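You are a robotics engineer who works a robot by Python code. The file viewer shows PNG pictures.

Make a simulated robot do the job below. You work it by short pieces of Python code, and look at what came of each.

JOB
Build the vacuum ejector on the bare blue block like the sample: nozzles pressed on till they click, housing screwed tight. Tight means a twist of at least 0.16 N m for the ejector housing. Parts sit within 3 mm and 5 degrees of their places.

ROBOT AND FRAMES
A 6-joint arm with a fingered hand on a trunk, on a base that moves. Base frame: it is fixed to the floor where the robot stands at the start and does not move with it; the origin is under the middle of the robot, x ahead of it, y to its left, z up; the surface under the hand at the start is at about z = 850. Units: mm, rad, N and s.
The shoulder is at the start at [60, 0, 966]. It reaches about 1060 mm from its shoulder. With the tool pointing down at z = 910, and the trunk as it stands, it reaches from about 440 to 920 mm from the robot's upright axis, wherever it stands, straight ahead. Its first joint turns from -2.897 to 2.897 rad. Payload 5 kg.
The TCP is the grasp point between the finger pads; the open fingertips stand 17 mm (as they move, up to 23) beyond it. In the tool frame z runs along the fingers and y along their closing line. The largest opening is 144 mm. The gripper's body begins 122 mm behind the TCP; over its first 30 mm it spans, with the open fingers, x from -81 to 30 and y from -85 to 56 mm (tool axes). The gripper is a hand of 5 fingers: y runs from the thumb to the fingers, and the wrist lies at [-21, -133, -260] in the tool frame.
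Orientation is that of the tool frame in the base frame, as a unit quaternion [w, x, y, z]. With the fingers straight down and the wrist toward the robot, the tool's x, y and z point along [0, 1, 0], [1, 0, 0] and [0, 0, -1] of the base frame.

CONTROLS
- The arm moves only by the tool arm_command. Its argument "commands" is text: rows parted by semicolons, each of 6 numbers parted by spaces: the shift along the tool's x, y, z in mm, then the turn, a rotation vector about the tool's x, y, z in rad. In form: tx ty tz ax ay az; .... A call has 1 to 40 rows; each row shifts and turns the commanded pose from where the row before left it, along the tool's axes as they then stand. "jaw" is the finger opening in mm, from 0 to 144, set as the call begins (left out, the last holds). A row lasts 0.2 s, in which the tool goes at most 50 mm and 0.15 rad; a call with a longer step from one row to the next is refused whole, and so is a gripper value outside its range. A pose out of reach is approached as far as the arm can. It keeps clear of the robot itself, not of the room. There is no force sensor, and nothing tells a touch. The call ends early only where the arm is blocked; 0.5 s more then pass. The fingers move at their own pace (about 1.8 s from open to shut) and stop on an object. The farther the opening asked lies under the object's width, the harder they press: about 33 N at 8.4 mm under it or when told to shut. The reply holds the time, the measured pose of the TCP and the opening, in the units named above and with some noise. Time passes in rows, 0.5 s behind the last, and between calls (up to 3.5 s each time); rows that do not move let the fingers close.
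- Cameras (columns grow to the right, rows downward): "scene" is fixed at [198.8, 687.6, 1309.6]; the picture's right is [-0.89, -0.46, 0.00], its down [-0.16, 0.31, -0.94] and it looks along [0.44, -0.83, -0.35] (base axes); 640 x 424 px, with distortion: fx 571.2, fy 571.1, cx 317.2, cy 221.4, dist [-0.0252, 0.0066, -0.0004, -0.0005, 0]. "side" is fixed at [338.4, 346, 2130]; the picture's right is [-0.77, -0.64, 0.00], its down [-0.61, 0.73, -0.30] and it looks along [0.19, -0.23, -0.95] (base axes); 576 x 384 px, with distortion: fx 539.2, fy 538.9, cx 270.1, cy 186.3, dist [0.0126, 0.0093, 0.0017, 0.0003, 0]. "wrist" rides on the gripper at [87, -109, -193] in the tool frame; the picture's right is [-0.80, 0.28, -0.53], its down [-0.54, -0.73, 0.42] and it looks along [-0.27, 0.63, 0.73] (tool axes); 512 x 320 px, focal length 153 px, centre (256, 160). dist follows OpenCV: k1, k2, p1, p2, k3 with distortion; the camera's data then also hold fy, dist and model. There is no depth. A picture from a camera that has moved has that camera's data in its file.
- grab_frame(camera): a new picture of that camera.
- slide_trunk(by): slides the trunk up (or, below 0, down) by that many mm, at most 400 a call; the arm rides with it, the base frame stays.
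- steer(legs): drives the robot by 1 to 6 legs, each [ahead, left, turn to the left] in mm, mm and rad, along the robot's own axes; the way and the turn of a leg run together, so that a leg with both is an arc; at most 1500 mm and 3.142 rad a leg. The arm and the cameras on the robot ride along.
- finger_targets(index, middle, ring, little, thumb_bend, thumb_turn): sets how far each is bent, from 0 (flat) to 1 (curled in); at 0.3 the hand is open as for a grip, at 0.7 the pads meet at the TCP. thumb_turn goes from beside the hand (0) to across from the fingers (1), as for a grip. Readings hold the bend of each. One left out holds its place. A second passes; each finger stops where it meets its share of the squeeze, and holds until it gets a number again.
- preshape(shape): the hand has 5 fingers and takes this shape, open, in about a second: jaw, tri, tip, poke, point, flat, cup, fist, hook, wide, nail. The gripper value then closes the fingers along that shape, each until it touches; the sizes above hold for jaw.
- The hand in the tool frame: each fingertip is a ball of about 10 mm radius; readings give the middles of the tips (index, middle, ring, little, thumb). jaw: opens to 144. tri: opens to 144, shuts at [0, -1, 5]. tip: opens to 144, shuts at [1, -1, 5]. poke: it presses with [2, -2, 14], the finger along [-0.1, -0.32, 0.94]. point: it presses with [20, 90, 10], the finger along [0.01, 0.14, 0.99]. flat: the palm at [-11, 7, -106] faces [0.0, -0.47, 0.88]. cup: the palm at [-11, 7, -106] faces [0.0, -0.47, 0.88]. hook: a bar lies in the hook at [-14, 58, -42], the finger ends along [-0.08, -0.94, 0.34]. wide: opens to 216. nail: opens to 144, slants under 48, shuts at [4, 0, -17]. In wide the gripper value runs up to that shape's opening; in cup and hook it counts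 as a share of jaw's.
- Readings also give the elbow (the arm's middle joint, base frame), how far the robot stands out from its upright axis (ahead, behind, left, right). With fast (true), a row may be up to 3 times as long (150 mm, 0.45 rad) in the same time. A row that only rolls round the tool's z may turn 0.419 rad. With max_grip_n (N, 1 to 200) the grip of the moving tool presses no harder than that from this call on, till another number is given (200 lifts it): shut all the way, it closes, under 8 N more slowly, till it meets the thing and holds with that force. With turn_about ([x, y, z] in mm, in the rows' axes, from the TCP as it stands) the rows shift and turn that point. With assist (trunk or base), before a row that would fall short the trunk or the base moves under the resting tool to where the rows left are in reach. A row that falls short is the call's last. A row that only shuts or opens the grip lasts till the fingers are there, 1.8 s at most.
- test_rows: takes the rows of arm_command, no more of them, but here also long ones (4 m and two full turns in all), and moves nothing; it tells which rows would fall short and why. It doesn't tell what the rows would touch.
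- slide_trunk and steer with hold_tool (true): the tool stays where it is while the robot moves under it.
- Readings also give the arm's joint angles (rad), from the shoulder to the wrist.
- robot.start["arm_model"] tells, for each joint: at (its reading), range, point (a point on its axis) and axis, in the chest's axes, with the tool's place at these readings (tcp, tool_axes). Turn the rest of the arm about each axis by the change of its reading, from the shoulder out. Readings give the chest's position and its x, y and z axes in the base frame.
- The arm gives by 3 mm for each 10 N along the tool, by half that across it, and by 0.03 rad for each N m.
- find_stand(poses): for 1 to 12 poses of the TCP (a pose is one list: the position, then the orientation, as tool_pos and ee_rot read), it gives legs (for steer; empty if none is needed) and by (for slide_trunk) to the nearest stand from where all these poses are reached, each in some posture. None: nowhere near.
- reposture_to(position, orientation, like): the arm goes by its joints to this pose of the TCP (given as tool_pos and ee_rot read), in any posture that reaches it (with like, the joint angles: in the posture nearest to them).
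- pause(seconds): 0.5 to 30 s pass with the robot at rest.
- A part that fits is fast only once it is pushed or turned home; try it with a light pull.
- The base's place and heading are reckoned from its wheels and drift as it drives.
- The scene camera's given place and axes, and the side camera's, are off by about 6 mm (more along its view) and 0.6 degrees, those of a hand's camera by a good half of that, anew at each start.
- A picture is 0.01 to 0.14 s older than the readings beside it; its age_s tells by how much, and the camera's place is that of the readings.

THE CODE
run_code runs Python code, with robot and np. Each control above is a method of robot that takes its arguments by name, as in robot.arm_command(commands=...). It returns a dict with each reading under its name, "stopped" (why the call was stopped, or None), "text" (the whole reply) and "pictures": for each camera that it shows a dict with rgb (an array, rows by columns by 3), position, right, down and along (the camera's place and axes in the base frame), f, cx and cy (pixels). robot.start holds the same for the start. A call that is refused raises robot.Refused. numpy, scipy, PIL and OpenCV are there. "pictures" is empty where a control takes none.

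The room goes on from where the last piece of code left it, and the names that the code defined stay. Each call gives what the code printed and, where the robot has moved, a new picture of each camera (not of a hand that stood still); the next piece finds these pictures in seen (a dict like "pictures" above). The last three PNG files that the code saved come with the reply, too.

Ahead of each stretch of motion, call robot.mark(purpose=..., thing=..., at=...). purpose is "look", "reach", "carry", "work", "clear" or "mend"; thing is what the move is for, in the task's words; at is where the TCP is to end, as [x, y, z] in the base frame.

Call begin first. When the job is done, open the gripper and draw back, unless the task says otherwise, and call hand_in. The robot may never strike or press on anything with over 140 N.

Request:
begin()

```text
The code runs in /workdir/runs/start0.
time_s: 0.0
tool_pos: [492.6, -125.3, 1089.8]
ee_rot: [0.0, 0.707, 0.707, 0.0]
width: 143.6
shape: jaw
bend: [0.3, 0.3, 0.3, 0.3, 0.3, 0.97]
fingertips: [[8.8, 80.7, 5.1], [-15.5, 81.6, 5.3], [-38.3, 82.9, -0.2], [-61.2, 79.7, -26.0], [0.2, -82.9, 3.6]]
joint angles: [0.457, -0.326, 0.0, 1.902, 0.002, 1.168, -0.873]
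elbow: [-8.3, 34.2, 1313.2]
trunk travel left (down, up): [-375.0, 215.0]
robot x, y, heading: [-0.2, -0.7, -0.002]
stands out: [601.0, 319.0, 319.0, 319.0]
chest position: [0.5, -1.1, 965.9]
chest axes: [[1.0, 0.0, -0.0003], [0.0, 1.0, -0.0002], [0.0003, 0.0002, 1.0]]
at 0 s; pictures: scene, wrist, side
```

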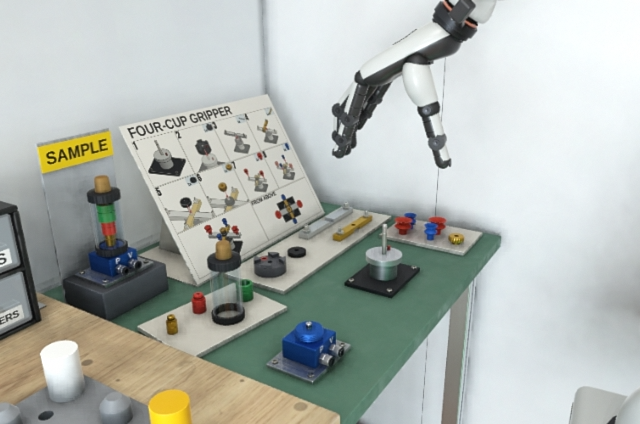

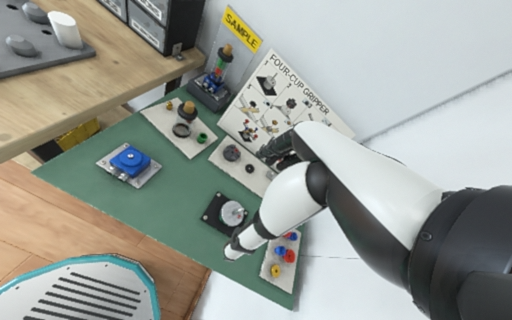

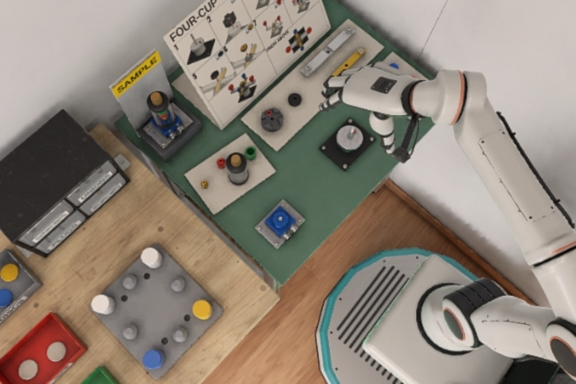

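```python
import numpy as np, cv2
from PIL import Image
S=robot.start
print(S.keys())
for k,v in S['pictures'].items():
    print(k,{a:(b if a!='rgb' else b.shape) for a,b in v.items()})
print(S['arm_model'])
def crop(img,x0,y0,x1,y1,s,name):
    im=cv2.resize(img[y0:y1,x0:x1],None,fx=s,fy=s,interpolation=cv2.INTER_CUBIC)
    Image.fromarray(im).save(name)
crop(S['pictures']['scene']['rgb'],30,120,200,330,5,'a.png')
crop(S['pictures']['scene']['rgb'],130,220,370,400,5,'b.png')
crop(S['pictures']['side']['rgb'],120,70,330,270,5,'c.png')
```

```text
dict_keys(['stopped', 'text', 'time_s', 'tool_pos', 'ee_rot', 'width', 'shape', 'bend', 'fingertips', 'joint angles', 'elbow', 'trunk travel left (down, up)', 'robot x, y, heading', 'stands out', 'chest position', 'chest axes', 'pictures', 'arm_model'])
scene {'position': array([ 198.8,  687.6, 1309.6]), 'right': array([-0.8855, -0.4647,  0.    ]), 'down': array([-0.1615,  0.3077, -0.9377]), 'along': array([ 0.4358, -0.8303, -0.3475]), 'f': 571.2, 'cx': 317.2, 'cy': 221.4, 'fy': 571.1, 'dist': array([-0.0252,  0.0066, -0.0004, -0.0005,  0.    ]), 'model': 'radial', 'age_s': 0.097, 'rgb': (424, 640, 3)}
wrist {'position': array([ 384.4,  -38.4, 1282.6]), 'right': array([ 0.2838, -0.7963,  0.5342]), 'down': array([-0.7262, -0.5422, -0.4227]), 'along': array([ 0.6262, -0.2679, -0.7322]), 'f': 152.7, 'cx': 256.0, 'cy': 160.0, 'age_s': 0.018, 'rgb': (320, 512, 3)}
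side {'position': array([ 338.4,  346. , 2130. ]), 'right': array([-0.7699, -0.6382,  0.    ]), 'down': array([-0.6081,  0.7336, -0.3033]), 'along': array([ 0.1936, -0.2335, -0.9529]), 'f': 539.2, 'cx': 270.1, 'cy': 186.3, 'fy': 538.9, 'dist': array([0.0126, 0.0093, 0.0017, 0.0003, 0.    ]), 'model': 'radial', 'age_s': 0.09, 'rgb': (384, 576, 3)}
{'at': [0.45693, -0.32707, 0.0, 1.90276, 0.00244, 1.16815, -0.87266], 'range': [[-2.86234, 2.86234], [-1.46608, 2.05949], [0.0, 0.0], [0.03491, 2.56563], [-2.86234, 2.86234], [-2.86234, 2.86234], [-3.00197, 3.00197]], 'point': [[59.8, -0.1, -171.4], [59.7, -0.2, 0.3], [29.1, 14.9, 100.7], [-9.1, 33.6, 347.8], [108.9, -24.4, 386.3], [359.3, -147.5, 385.0], [401.4, -147.5, 329.1]], 'axis': [[0.0003, 0.0002, -1.0], [0.4411, 0.8974, 0.0003], [0.0, 0.0, 0.0], [0.4411, 0.8974, 0.0003], [0.8974, -0.4411, -0.0047], [0.8309, 0.5565, 0.0], [0.602, 0.0, -0.7985]], 'slides': [False, False, False, False, False, False, False], 'tcp': [492.6, -126.2, 124.9], 'tool_axes': [[0.0002, 1.0, 0.0001], [1.0, -0.0002, 0.0002], [0.0002, 0.0001, -1.0]]}
at 0 s; pictures: a.png, b.png, c.png
```

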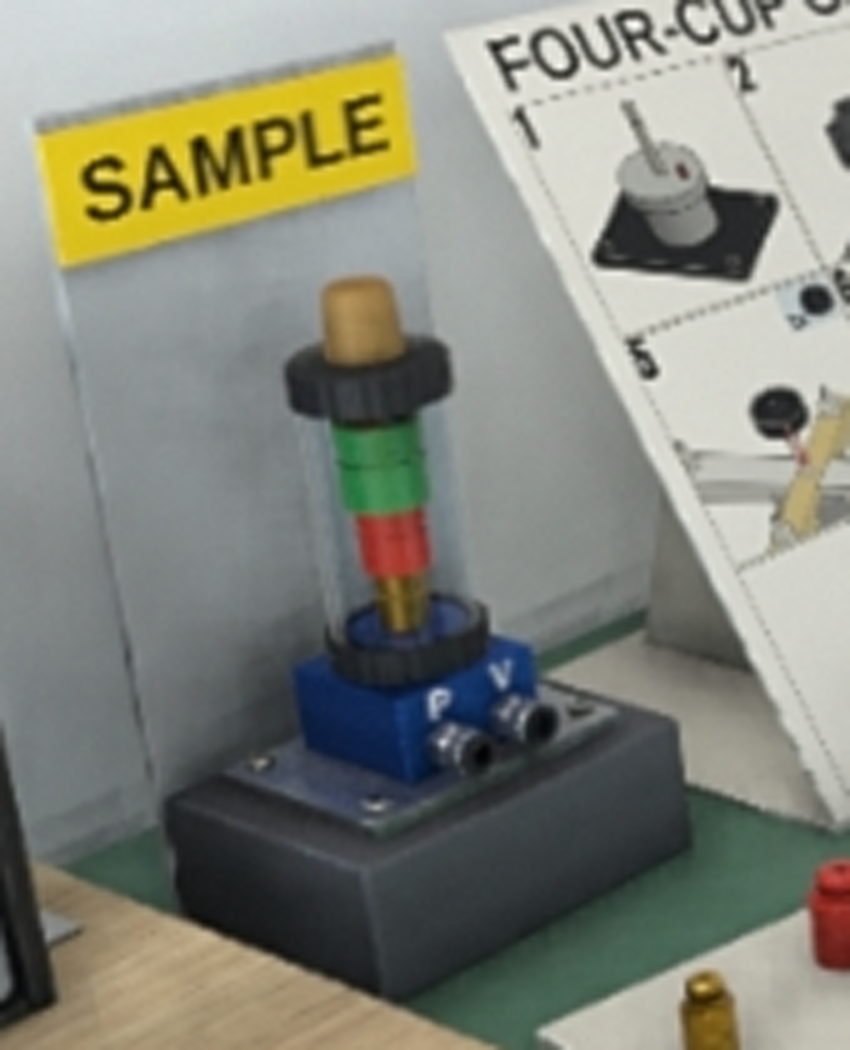

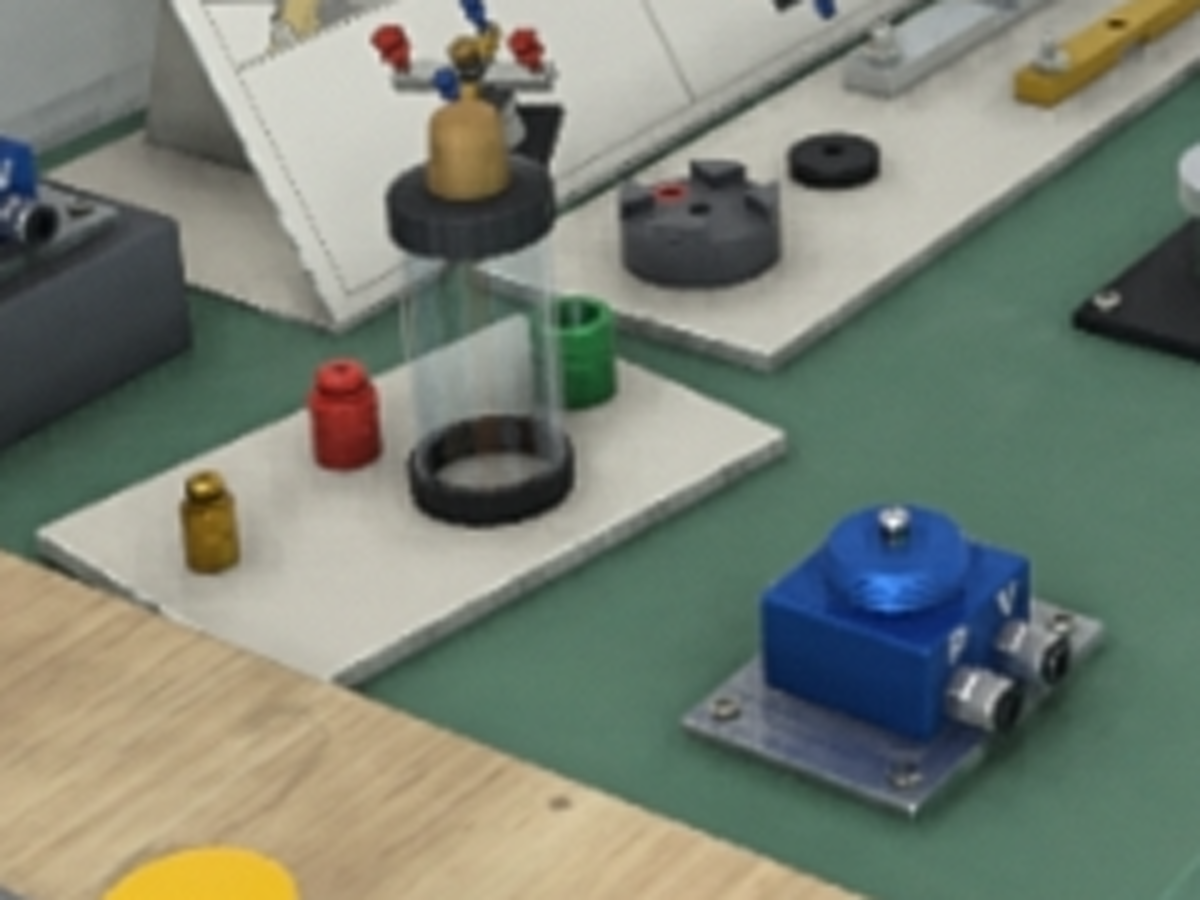

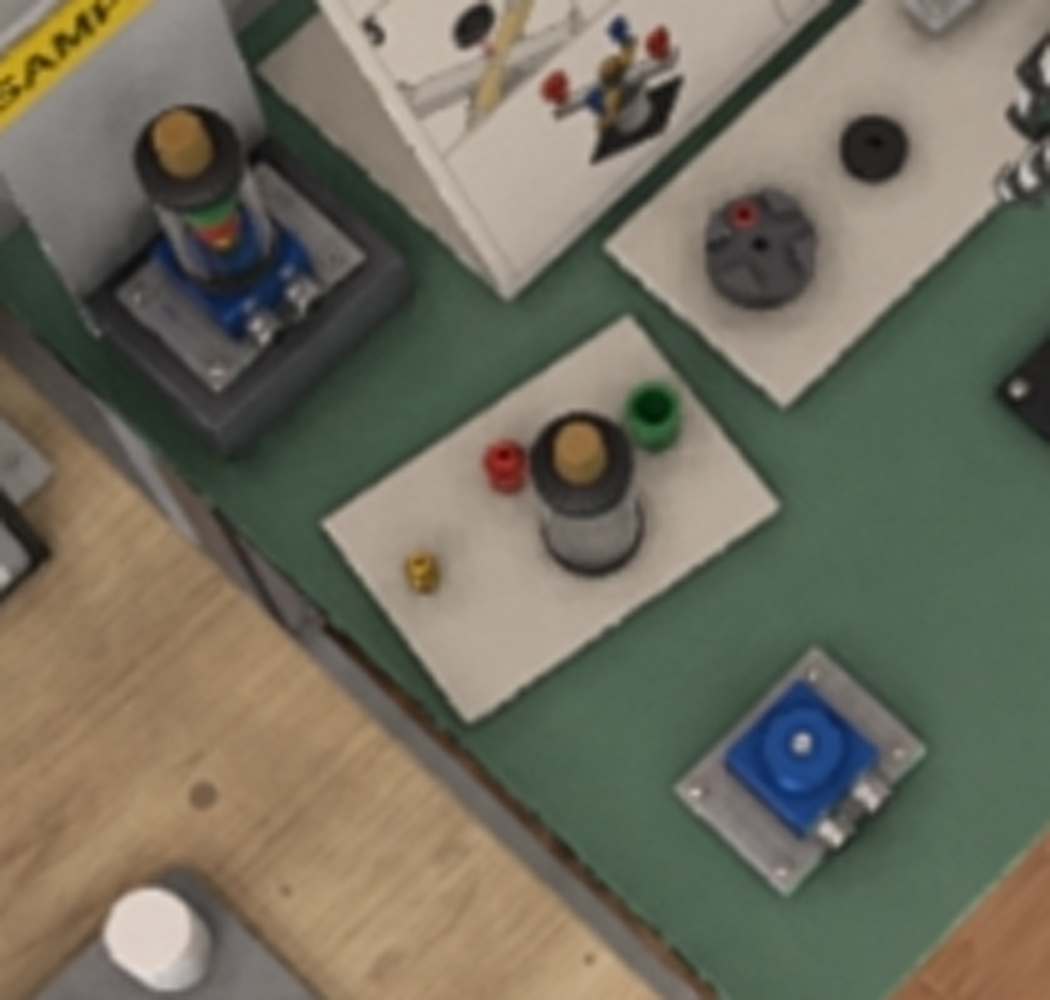

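```python
import time
def avg(cam,n=12):
    fs=[];r=None
    for i in range(n):
        r=robot.grab_frame(camera=cam)
        p=r['pictures'][cam]; fs.append(p['rgb'].astype(np.float32))
    p=dict(p); p['rgb']=np.clip(np.mean(fs,0),0,255); p['stack']=fs
    return p
t=time.time()
P0={c:avg(c,12) for c in ['scene','side','wrist']}
print(time.time()-t)
r=robot.grab_frame(camera='scene'); print(r['text'])
def crop(img,x0,y0,x1,y1,s,name,grid=10,gamma=1.0,pts=None):
    im=np.clip(img[y0:y1,x0:x1],0,255).astype(np.float32)
    im=255*(im/255)**gamma
    im=cv2.resize(im,None,fx=s,fy=s,interpolation=cv2.INTER_CUBIC)
    im=np.clip(im,0,255).astype(np.uint8).copy()
    if grid:
        for x in range((x0//grid+1)*grid,x1,grid):
            X=int((x-x0+0.5)*s); cv2.line(im,(X,0),(X,8),(255,255,0),1); cv2.putText(im,str(x),(X-12,20),0,0.4,(255,0,255),1)
        for y in range((y0//grid+1)*grid,y1,grid):
            Y=int((y-y0+0.5)*s); cv2.line(im,(0,Y),(8,Y),(255,255,0),1); cv2.putText(im,str(y),(10,Y+4),0,0.4,(255,0,255),1)
    if pts is not None:
        for p in pts:
            X=(p[0]-x0+0.5)*s-0.5;Y=(p[1]-y0+0.5)*s-0.5
            cv2.circle(im,(int(round(X)),int(round(Y))),1,(255,0,255),-1)
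    if name: Image.fromarray(im).save(name)
    return im
crop(P0['scene']['rgb'],155,230,275,350,9,'a.png')
crop(P0['scene']['rgb'],255,305,365,395,10,'b.png')
crop(P0['scene']['rgb'],70,165,160,295,8,'c.png')
```

```text
17.062443256378174
taken
at 0 s; pictures: a.png, b.png, c.png
```

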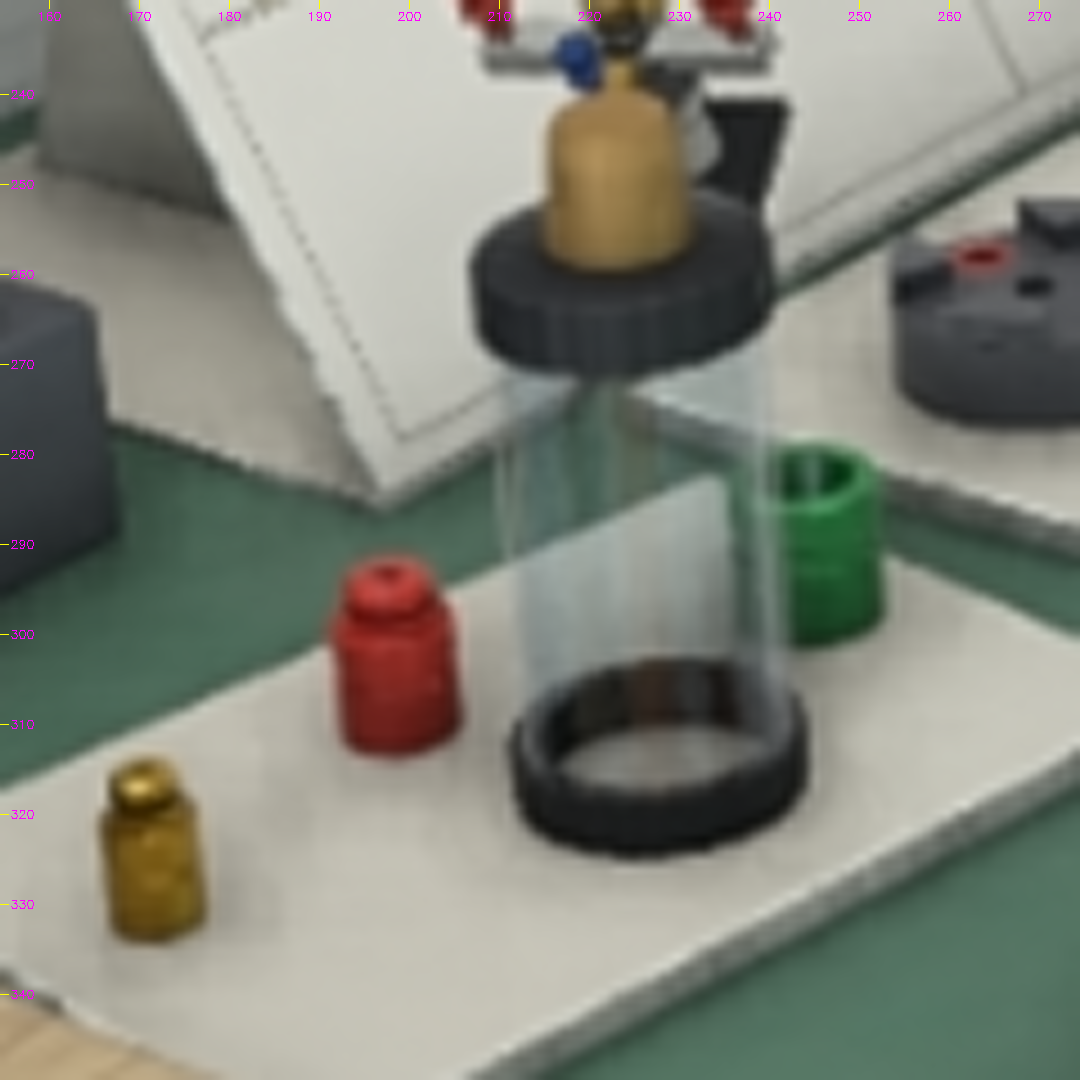

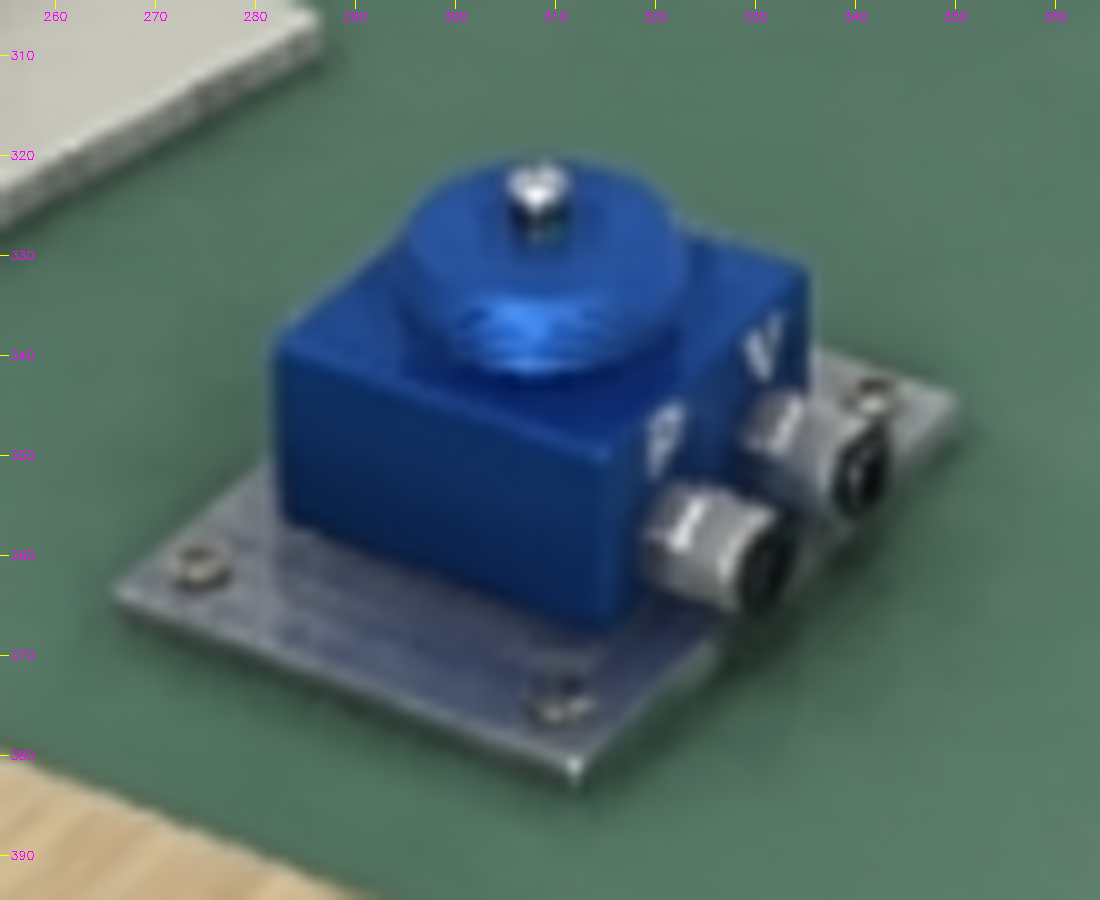

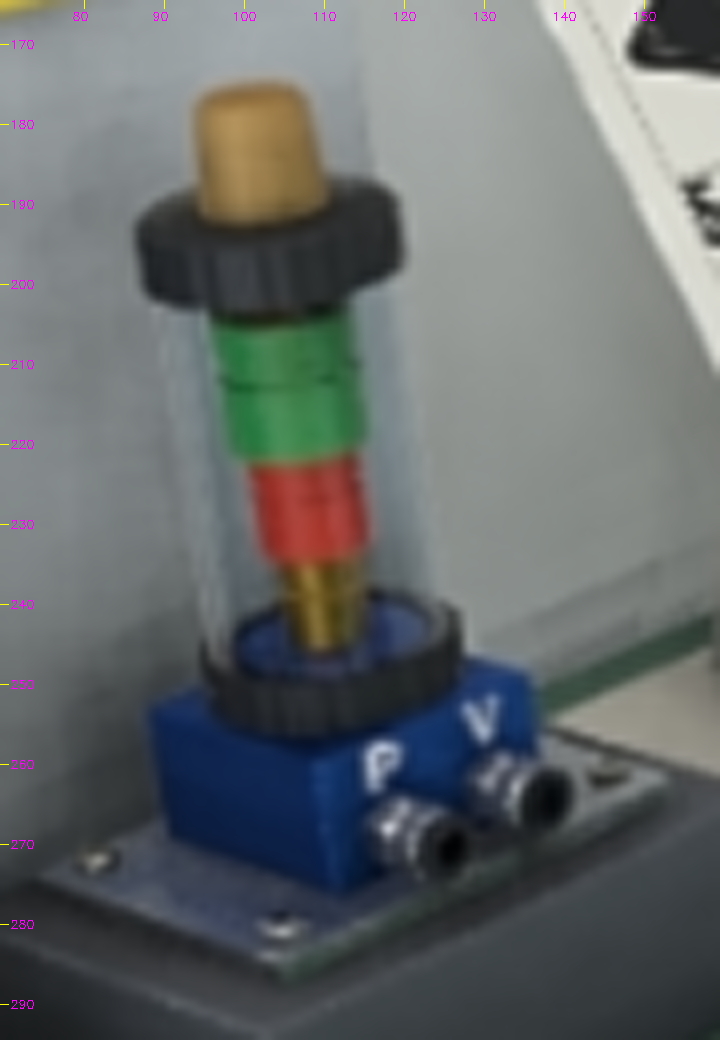

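```python
crop(P0['side']['rgb'],180,128,290,220,10,'a.png')
crop(P0['side']['rgb'],245,190,315,255,14,'b.png')
crop(P0['wrist']['rgb'],85,80,235,200,7,'c.png')
```

```text
at 0 s; pictures: a.png, b.png, c.png
```

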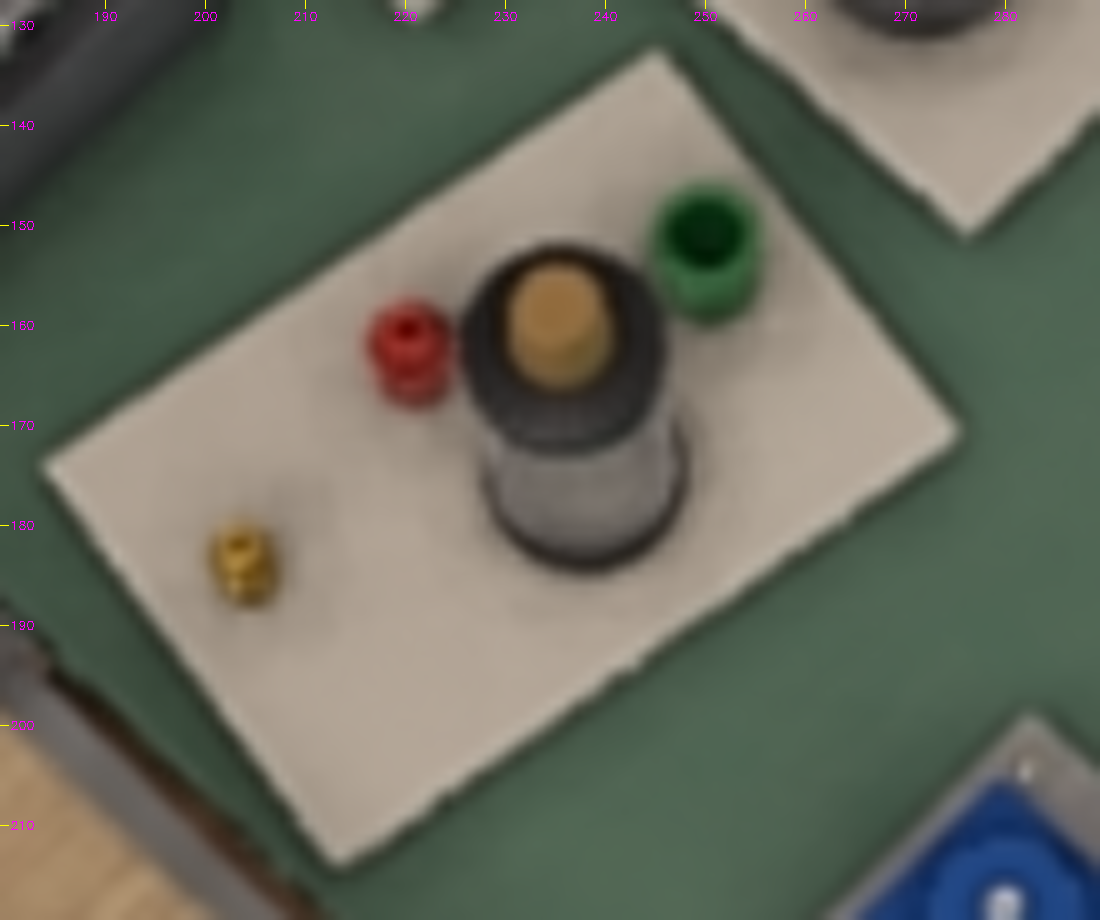

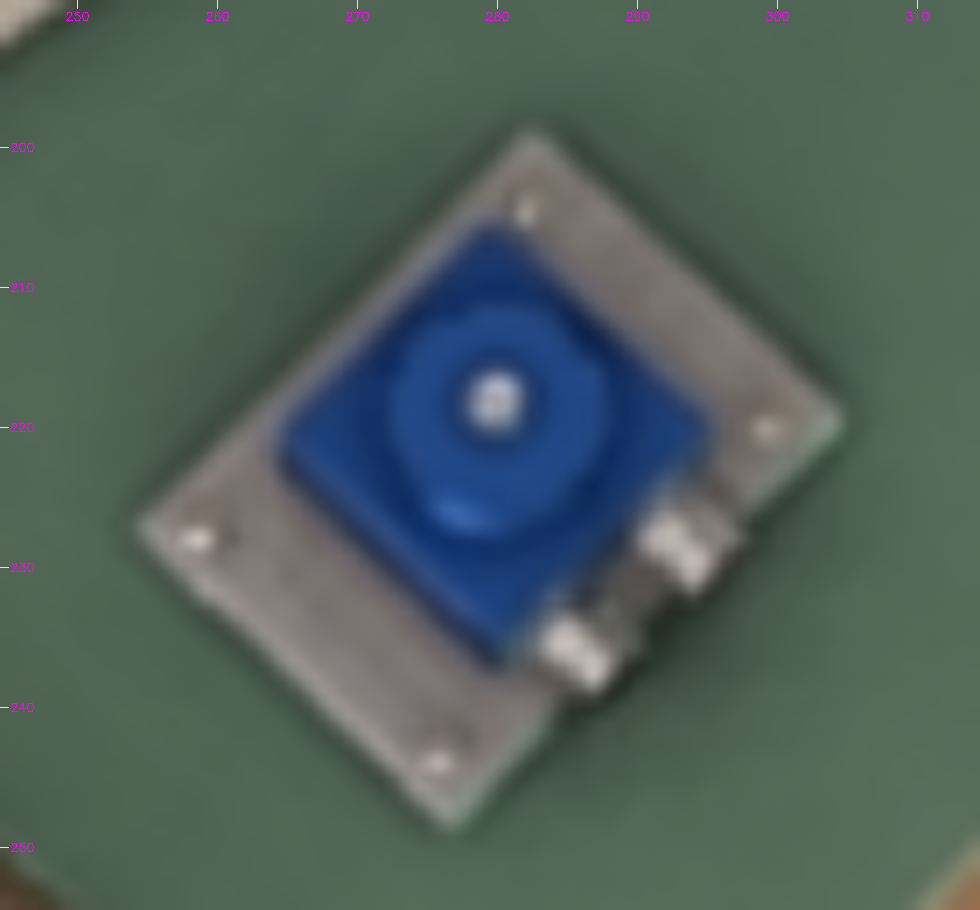

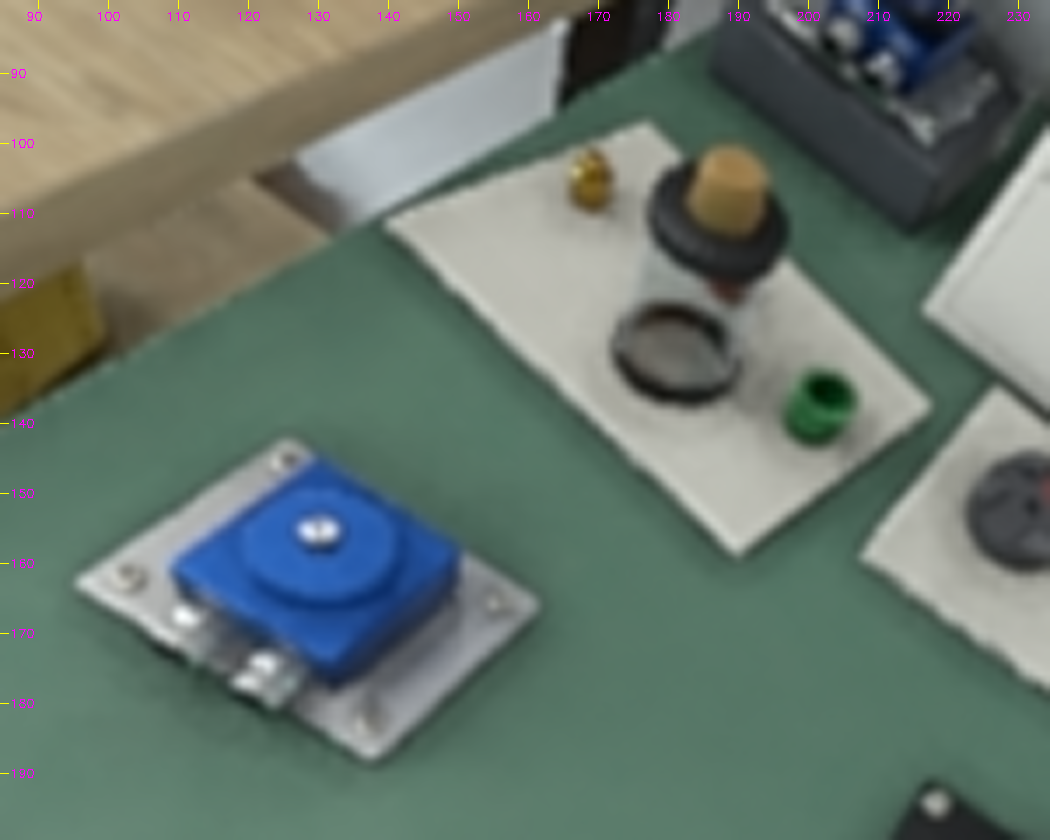

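```python
crop(P0['scene']['rgb'],320,190,510,310,6,'a.png')
crop(P0['side']['rgb'],235,10,445,190,5,'b.png')
crop(P0['wrist']['rgb'],190,130,330,315,6,'c.png')
```

```text
at 0 s; pictures: a.png, b.png, c.png
```

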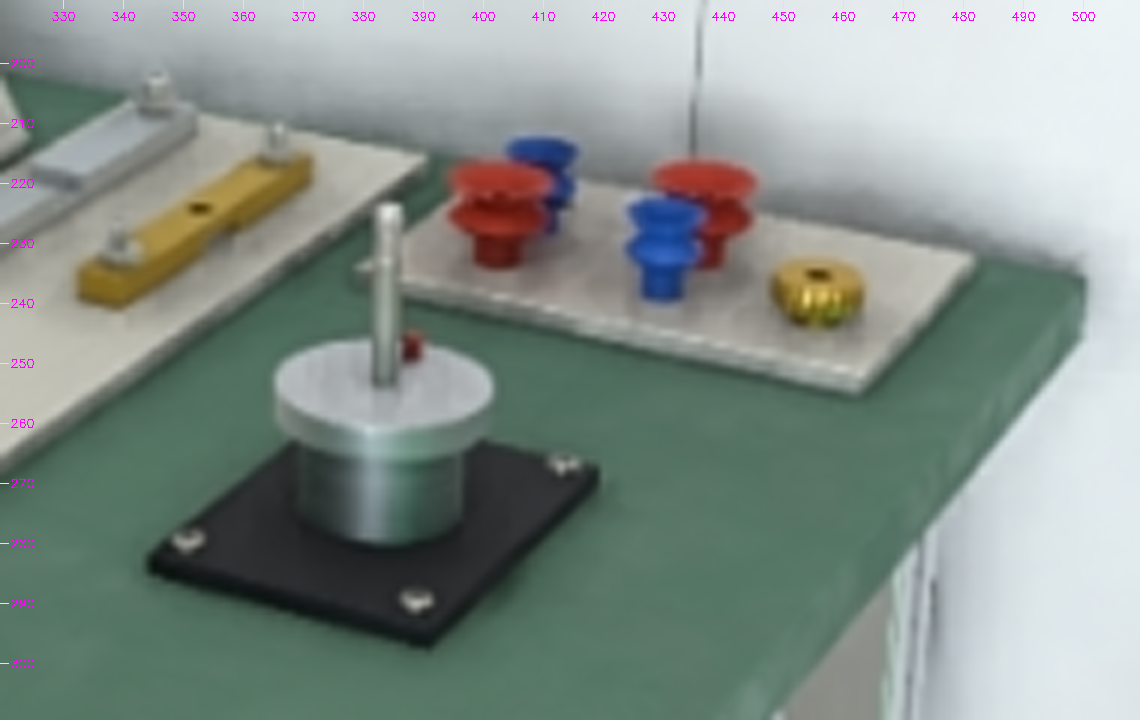

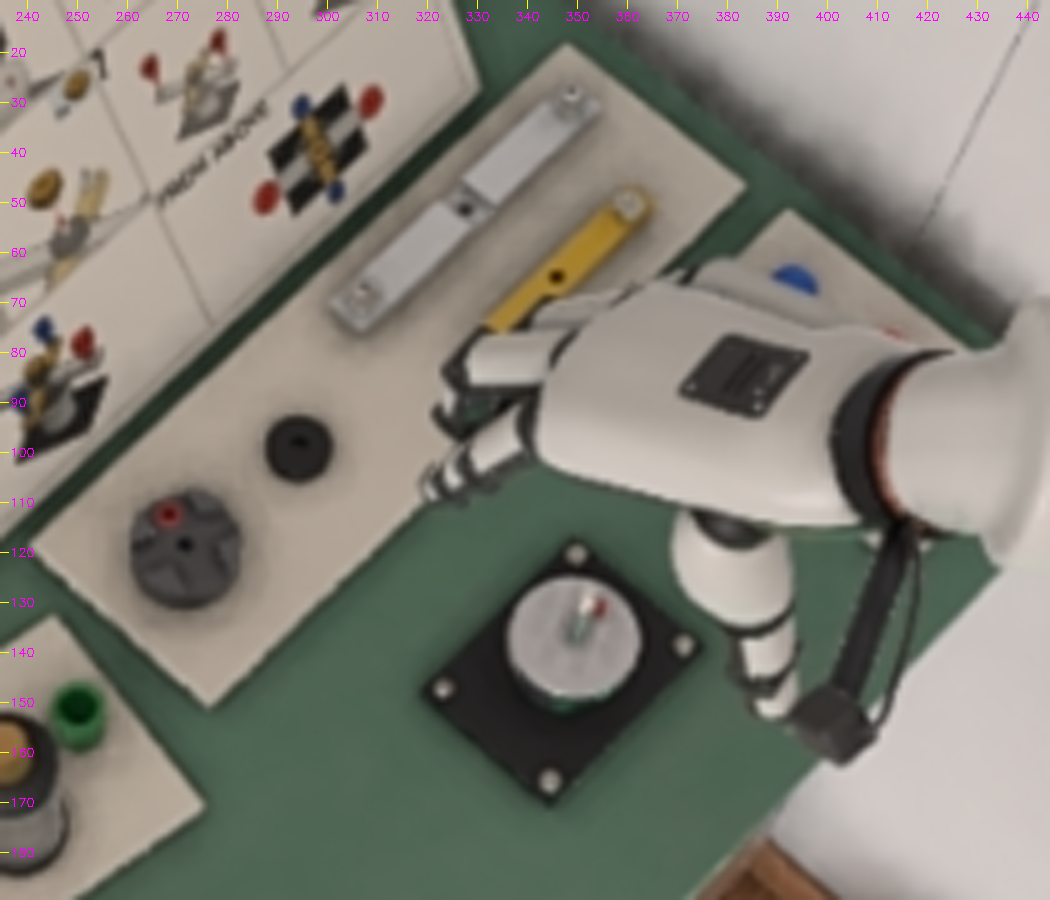

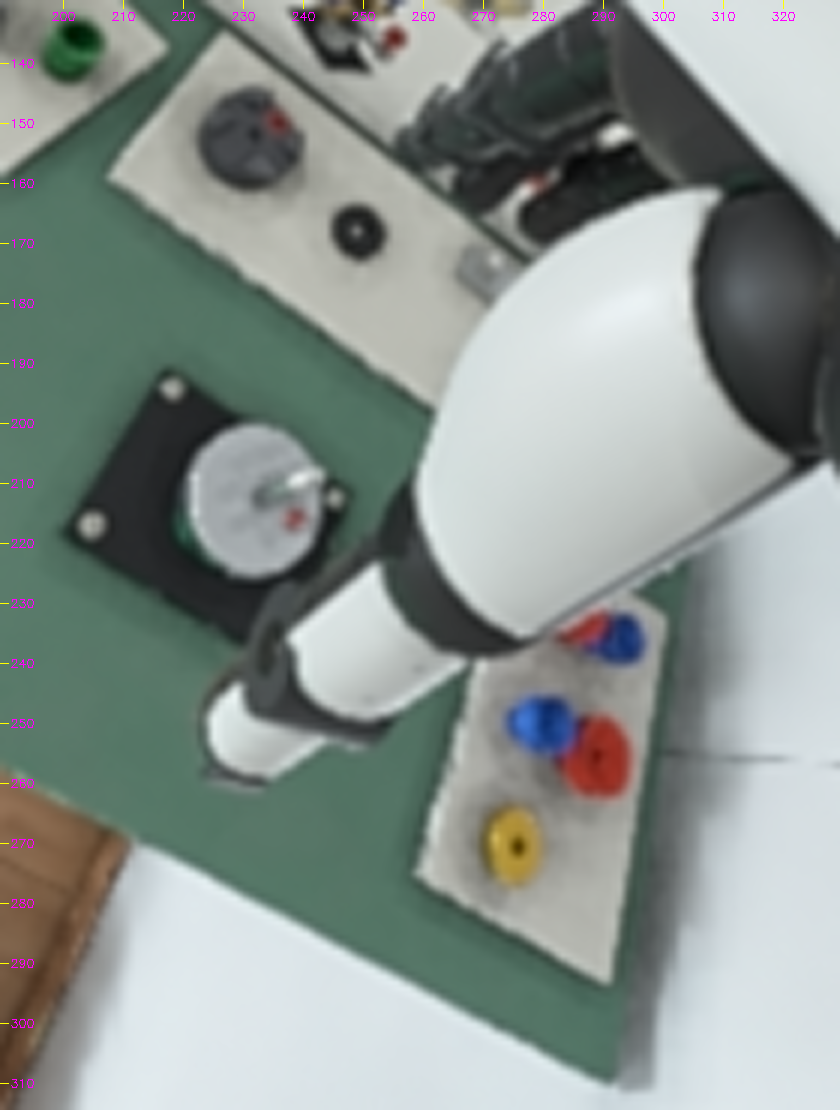

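```python
crop(P0['scene']['rgb'],310,0,510,190,5,'a.png')
crop(P0['scene']['rgb'],0,270,220,424,5,'b.png')
crop(P0['side']['rgb'],70,100,300,384,4,'c.png',grid=20)
```

```text
at 0 s; pictures: a.png, b.png, c.png
```

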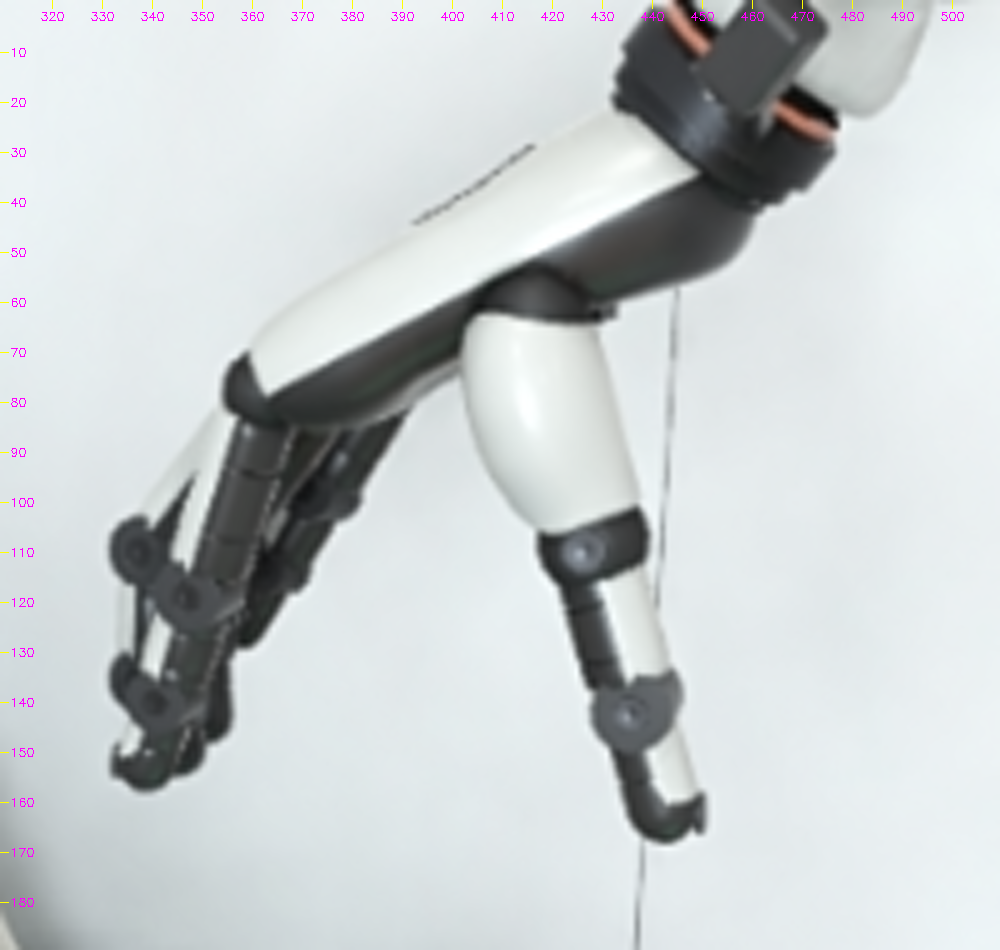

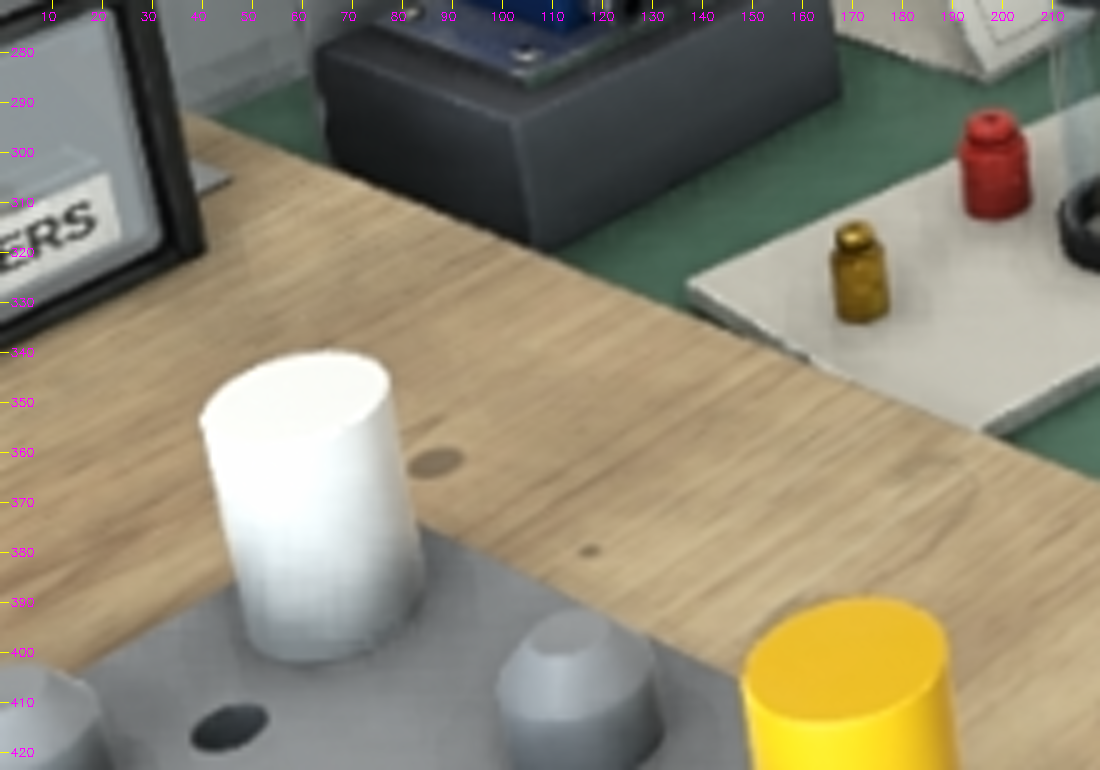

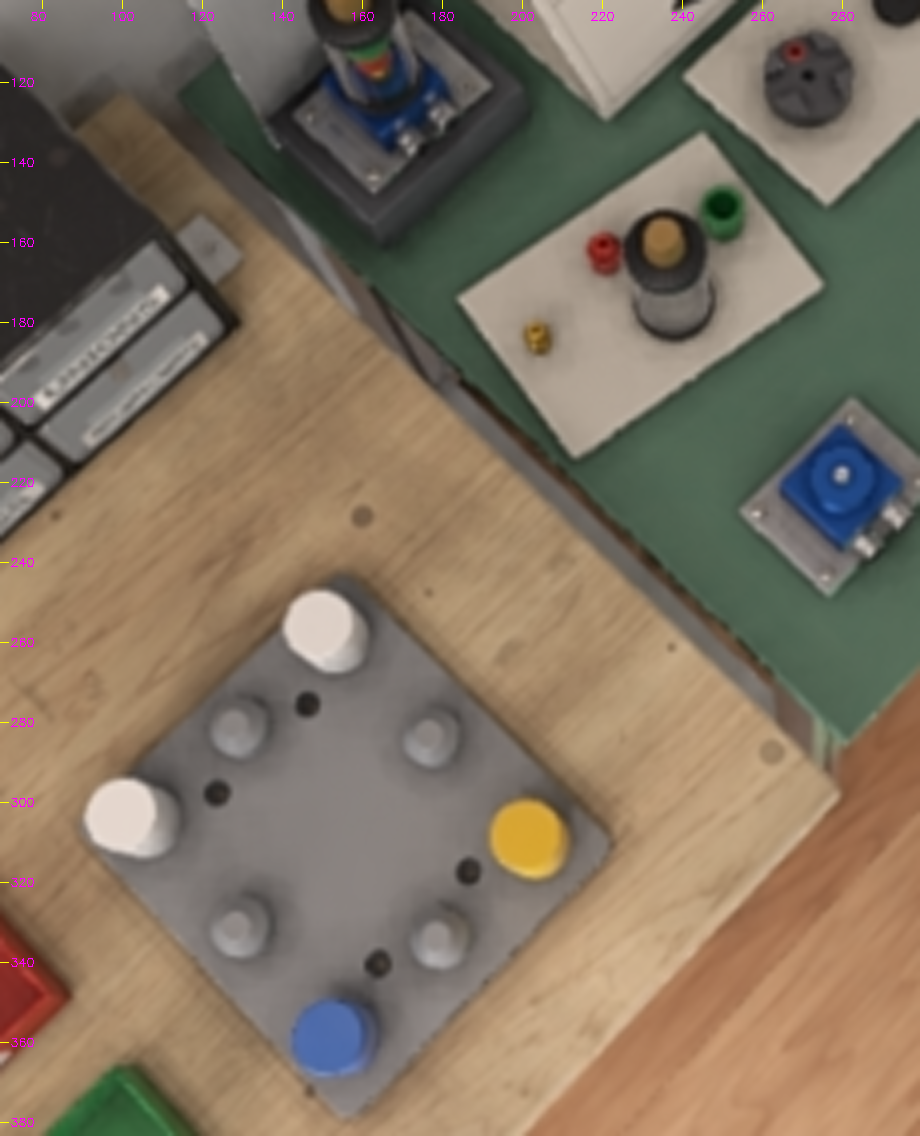

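```python
from scipy.spatial.transform import Rotation as Rot
from scipy.optimize import least_squares
np.set_printoptions(precision=2,suppress=True,linewidth=150)
def px(x0,y0,s): return lambda X,Y:np.array([x0+(X+0.5)/s-0.5,y0+(Y+0.5)/s-0.5])
def q2R(q): return Rot.from_quat([q[1],q[2],q[3],q[0]]).as_matrix()
def camof(p):
    R=np.array([p['right'],p['down'],p['along']]).T
    U,_,Vt=np.linalg.svd(R);R=U@Vt
    return dict(R=R,t=np.array(p['position'],float),fx=p['f'],fy=p.get('fy',p['f']),cx=p['cx'],cy=p['cy'],dist=np.array(p.get('dist',np.zeros(5))))
def adj(c,d):
    c=dict(c); R=c['R']; c['t']=c['t']+R@d[:3]; c['R']=R@Rot.from_rotvec(d[3:6]).as_matrix(); return c
def proj(c,X):
    X=np.asarray(X,float); Y=(X-c['t'])@c['R']
    x=Y[...,0]/Y[...,2];y=Y[...,1]/Y[...,2]
    k1,k2,p1,p2,k3=c['dist'];r2=x*x+y*y;k=1+k1*r2+k2*r2**2+k3*r2**3
    xd=x*k+2*p1*x*y+p2*(r2+2*x*x);yd=y*k+p1*(r2+2*y*y)+2*p2*x*y
    return np.stack([c['fx']*xd+c['cx'],c['fy']*yd+c['cy']],-1)
def ray(c,uv):
    K=np.array([[c['fx'],0,c['cx']],[0,c['fy'],c['cy']],[0,0,1]])
    n=cv2.undistortPoints(np.array(uv,float).reshape(1,1,2),K,c['dist']).ravel()
    d=c['R']@np.array([n[0],n[1],1]);return d/np.linalg.norm(d)
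def onz(c,uv,z):
    d=ray(c,uv);return c['t']+d*(z-c['t'][2])/d[2]
def tri(cs,uvs):
    A=np.zeros((3,3));b=np.zeros(3)
    for c,uv in zip(cs,uvs):
        d=ray(c,uv);M=np.eye(3)-np.outer(d,d);A+=M;b+=M@c['t']
    return np.linalg.solve(A,b)
C0={k:camof(S['pictures'][k]) for k in ['scene','side','wrist']}
sb=px(255,305,10);sa=px(155,230,9);sc=px(320,190,6);sh=px(310,0,5);sw=px(0,270,5);ss=px(70,165,8)
da=px(180,128,10);db=px(245,190,14);dc=px(235,10,5);dw=px(70,100,4)
wa=px(85,80,7);wc=px(190,130,6)
OBS={
'pl++':dict(scene=sb(112,592),side=db(133,524),wrist=wa(288,437)),
'pl-+':dict(scene=sb(576,768),side=db(452,831),wrist=wa(73,582)),
'pl--':dict(scene=sb(962,400),side=db(848,417),wrist=wa(371,763)),
'pl+-':dict(side=db(533,124),wrist=wa(543,604)),
'spig':dict(scene=sb(538,180),side=db(496,396),wrist=wa(319,530)),
'tr++':dict(scene=sw(686,286),side=da(40,466),wrist=wa(648,120)),
'tr+-':dict(side=da(657,45),wrist=wa(934,405)),
'tr--':dict(scene=sb(322,18),side=da(964,431),wrist=wa(738,557)),
'tr-+':dict(side=da(338,871),wrist=wa(383,222)),
'brass':dict(scene=sa(143,772),side=da(240,543),wrist=wa(593,160)),
'red':dict(scene=sa(390,573),side=da(408,329)),
'green':dict(scene=sa(812,474),side=da(706,233),wrist=wa(827,390)),
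'sil':dict(scene=sa(612,116),side=da(555,303),wrist=wa(733,168)),
'b1':dict(scene=sc(188,540),side=dc(444,689),wrist=wc(172,388)),
'b2':dict(scene=sc(416,600),side=dc(550,781),wrist=wc(92,525)),
'b3':dict(scene=sc(564,463),side=dc(684,645)),
'b4':dict(side=dc(576,553),wrist=wc(335,497)),
'redhole':dict(scene=sa(982,256),side=dc(168,514),wrist=wc(278,122)),
'hubhole':dict(scene=sa(1035,286),side=dc(185,544),wrist=wc(256,133)),
'yhole':dict(scene=sc(200,208),side=dc(557,276)),
'nut':dict(scene=sc(818,274),wrist=wc(518,846)),
't3a':dict(scene=sc(978,258),wrist=wc(612,985)),
't3b':dict(scene=sc(860,381),wrist=wc(415,875)),
't2a':dict(scene=sc(430,156),side=dc(748,186)),
't2b':dict(side=dc(209,710),wrist=wc(106,177)),
'knot':dict(scene=sw(436,463),side=dw(362,516)),
'knot2':dict(scene=sw(590,551),side=dw(429,593)),
'hole':dict(scene=sw(230,727),side=dw(307,704)),
'wtop':dict(scene=sw(296,395),side=dw(319,625)),
'ytop':dict(scene=sw(846,659),side=dw(527,836)),
}
for k,o in OBS.items():
    X=tri([C0[c] for c in o],list(o.values()))
    print(k,X,[ (proj(C0[c],X)-o[c]).round(1).tolist() for c in o])
T0=(q2R(S['ee_rot']),np.array(S['tool_pos']))
tips=np.array(S['fingertips'])@T0[0].T+T0[1]
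print(proj(C0['scene'],tips),sh(665,812),sh(148,762))
print(proj(C0['side'],tips),proj(C0['wrist'],tips))
```

```text
pl++ [561.32 139.16 860.67] [[2.4, 1.1], [-0.4, -0.2], [0.4, -1.1]]
pl-+ [486.86 144.94 861.35] [[2.8, 1.1], [-0.8, -0.9], [-0.4, -0.7]]
pl-- [478.2   46.82 864.32] [[2.0, 0.4], [-0.5, -0.2], [0.3, -0.7]]
pl+- [551.79  39.86 860.32] [[0.2, 0.4], [0.5, -0.2]]
spig [520.26  92.49 911.34] [[2.9, 1.1], [-0.5, -0.2], [0.6, -1.3]]
tr++ [783.72 149.26 860.71] [[2.6, 1.3], [-0.8, 0.1], [0.4, -0.8]]
tr+- [737.17 -34.95 858.06] [[-0.1, 1.0], [0.8, -0.0]]
tr-- [610.5   -3.38 865.43] [[3.1, 1.5], [-0.4, 0.3], [0.9, -1.5]]
tr-+ [656.36 178.58 857.27] [[0.1, 0.3], [0.3, -0.1]]
brass [722.65 137.85 889.5 ] [[3.8, 2.2], [-0.8, 0.3], [0.9, -1.5]]
red [726.79  72.37 897.99] [[2.1, 0.0], [-1.3, -0.1]]
green [684.64   5.95 894.89] [[2.2, 1.5], [-0.2, 0.7], [1.1, -1.2]]
sil [675.44  65.98 986.21] [[3.7, 2.8], [-0.6, 0.4], [1.4, -2.2]]
b1 [ 555.29 -122.21  875.26] [[1.7, 0.5], [-0.5, 1.0], [1.2, -0.9]]
b2 [ 485.3  -117.61  875.62] [[1.1, 0.0], [-0.5, 0.7], [0.9, -0.5]]
b3 [ 478.41 -219.9   876.65] [[0.5, 0.0], [-0.3, -0.1]]
b4 [ 552.62 -230.24  855.25] [[-1.0, 1.7], [1.6, 0.4]]
redhole [ 719.39 -105.17  885.49] [[2.3, 1.9], [-0.2, 0.8], [1.3, -1.5]]
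hubhole [702.18 -97.27 886.42] [[2.2, 1.6], [-0.4, 0.8], [1.2, -1.2]]
yhole [ 651.92 -339.75  888.03] [[0.6, 0.0], [-0.5, -0.1]]
nut [ 437.04 -337.78  903.71] [[-0.6, -0.0], [0.0, 0.5]]
t3a [ 403.86 -414.09  888.37] [[-1.7, 0.1], [0.2, 1.7]]
t3b [ 414.   -303.67  884.14] [[-1.1, -0.0], [-0.0, 1.0]]
t2a [ 608.96 -452.59  878.63] [[0.6, 0.0], [-0.5, -0.1]]
t2b [641.98 -45.15 856.58] [[-0.0, 1.0], [0.8, -0.2]]
knot [720.98 291.29 905.51] [[3.5, -0.1], [-1.8, 0.1]]
knot2 [660.35 299.8  905.82] [[3.7, -0.1], [-1.8, 0.1]]
hole [666.89 390.39 917.97] [[4.5, -0.3], [-2.0, 0.3]]
wtop [676.76 354.09 974.24] [[5.1, -0.2], [-2.4, 0.3]]
ytop [516.56 364.91 972.43] [[5.5, -0.2], [-2.4, -0.0]]
[[343.63 160.47]
 [349.48 157.26]
 [354.57 150.99]
 [362.27 133.3 ]
 [446.15 170.98]] [442.6 162. ] [339.2 152. ]
[[323.73 108.94]
 [330.37 100.8 ]
 [336.68  91.88]
 [345.96  79.47]
 [388.67 151.46]] [[261.43 153.99]
 [271.51 160.75]
 [282.5  165.46]
 [300.9  167.84]
 [232.05 253.23]]
at 0 s; pictures: none, as the robot has not moved
```

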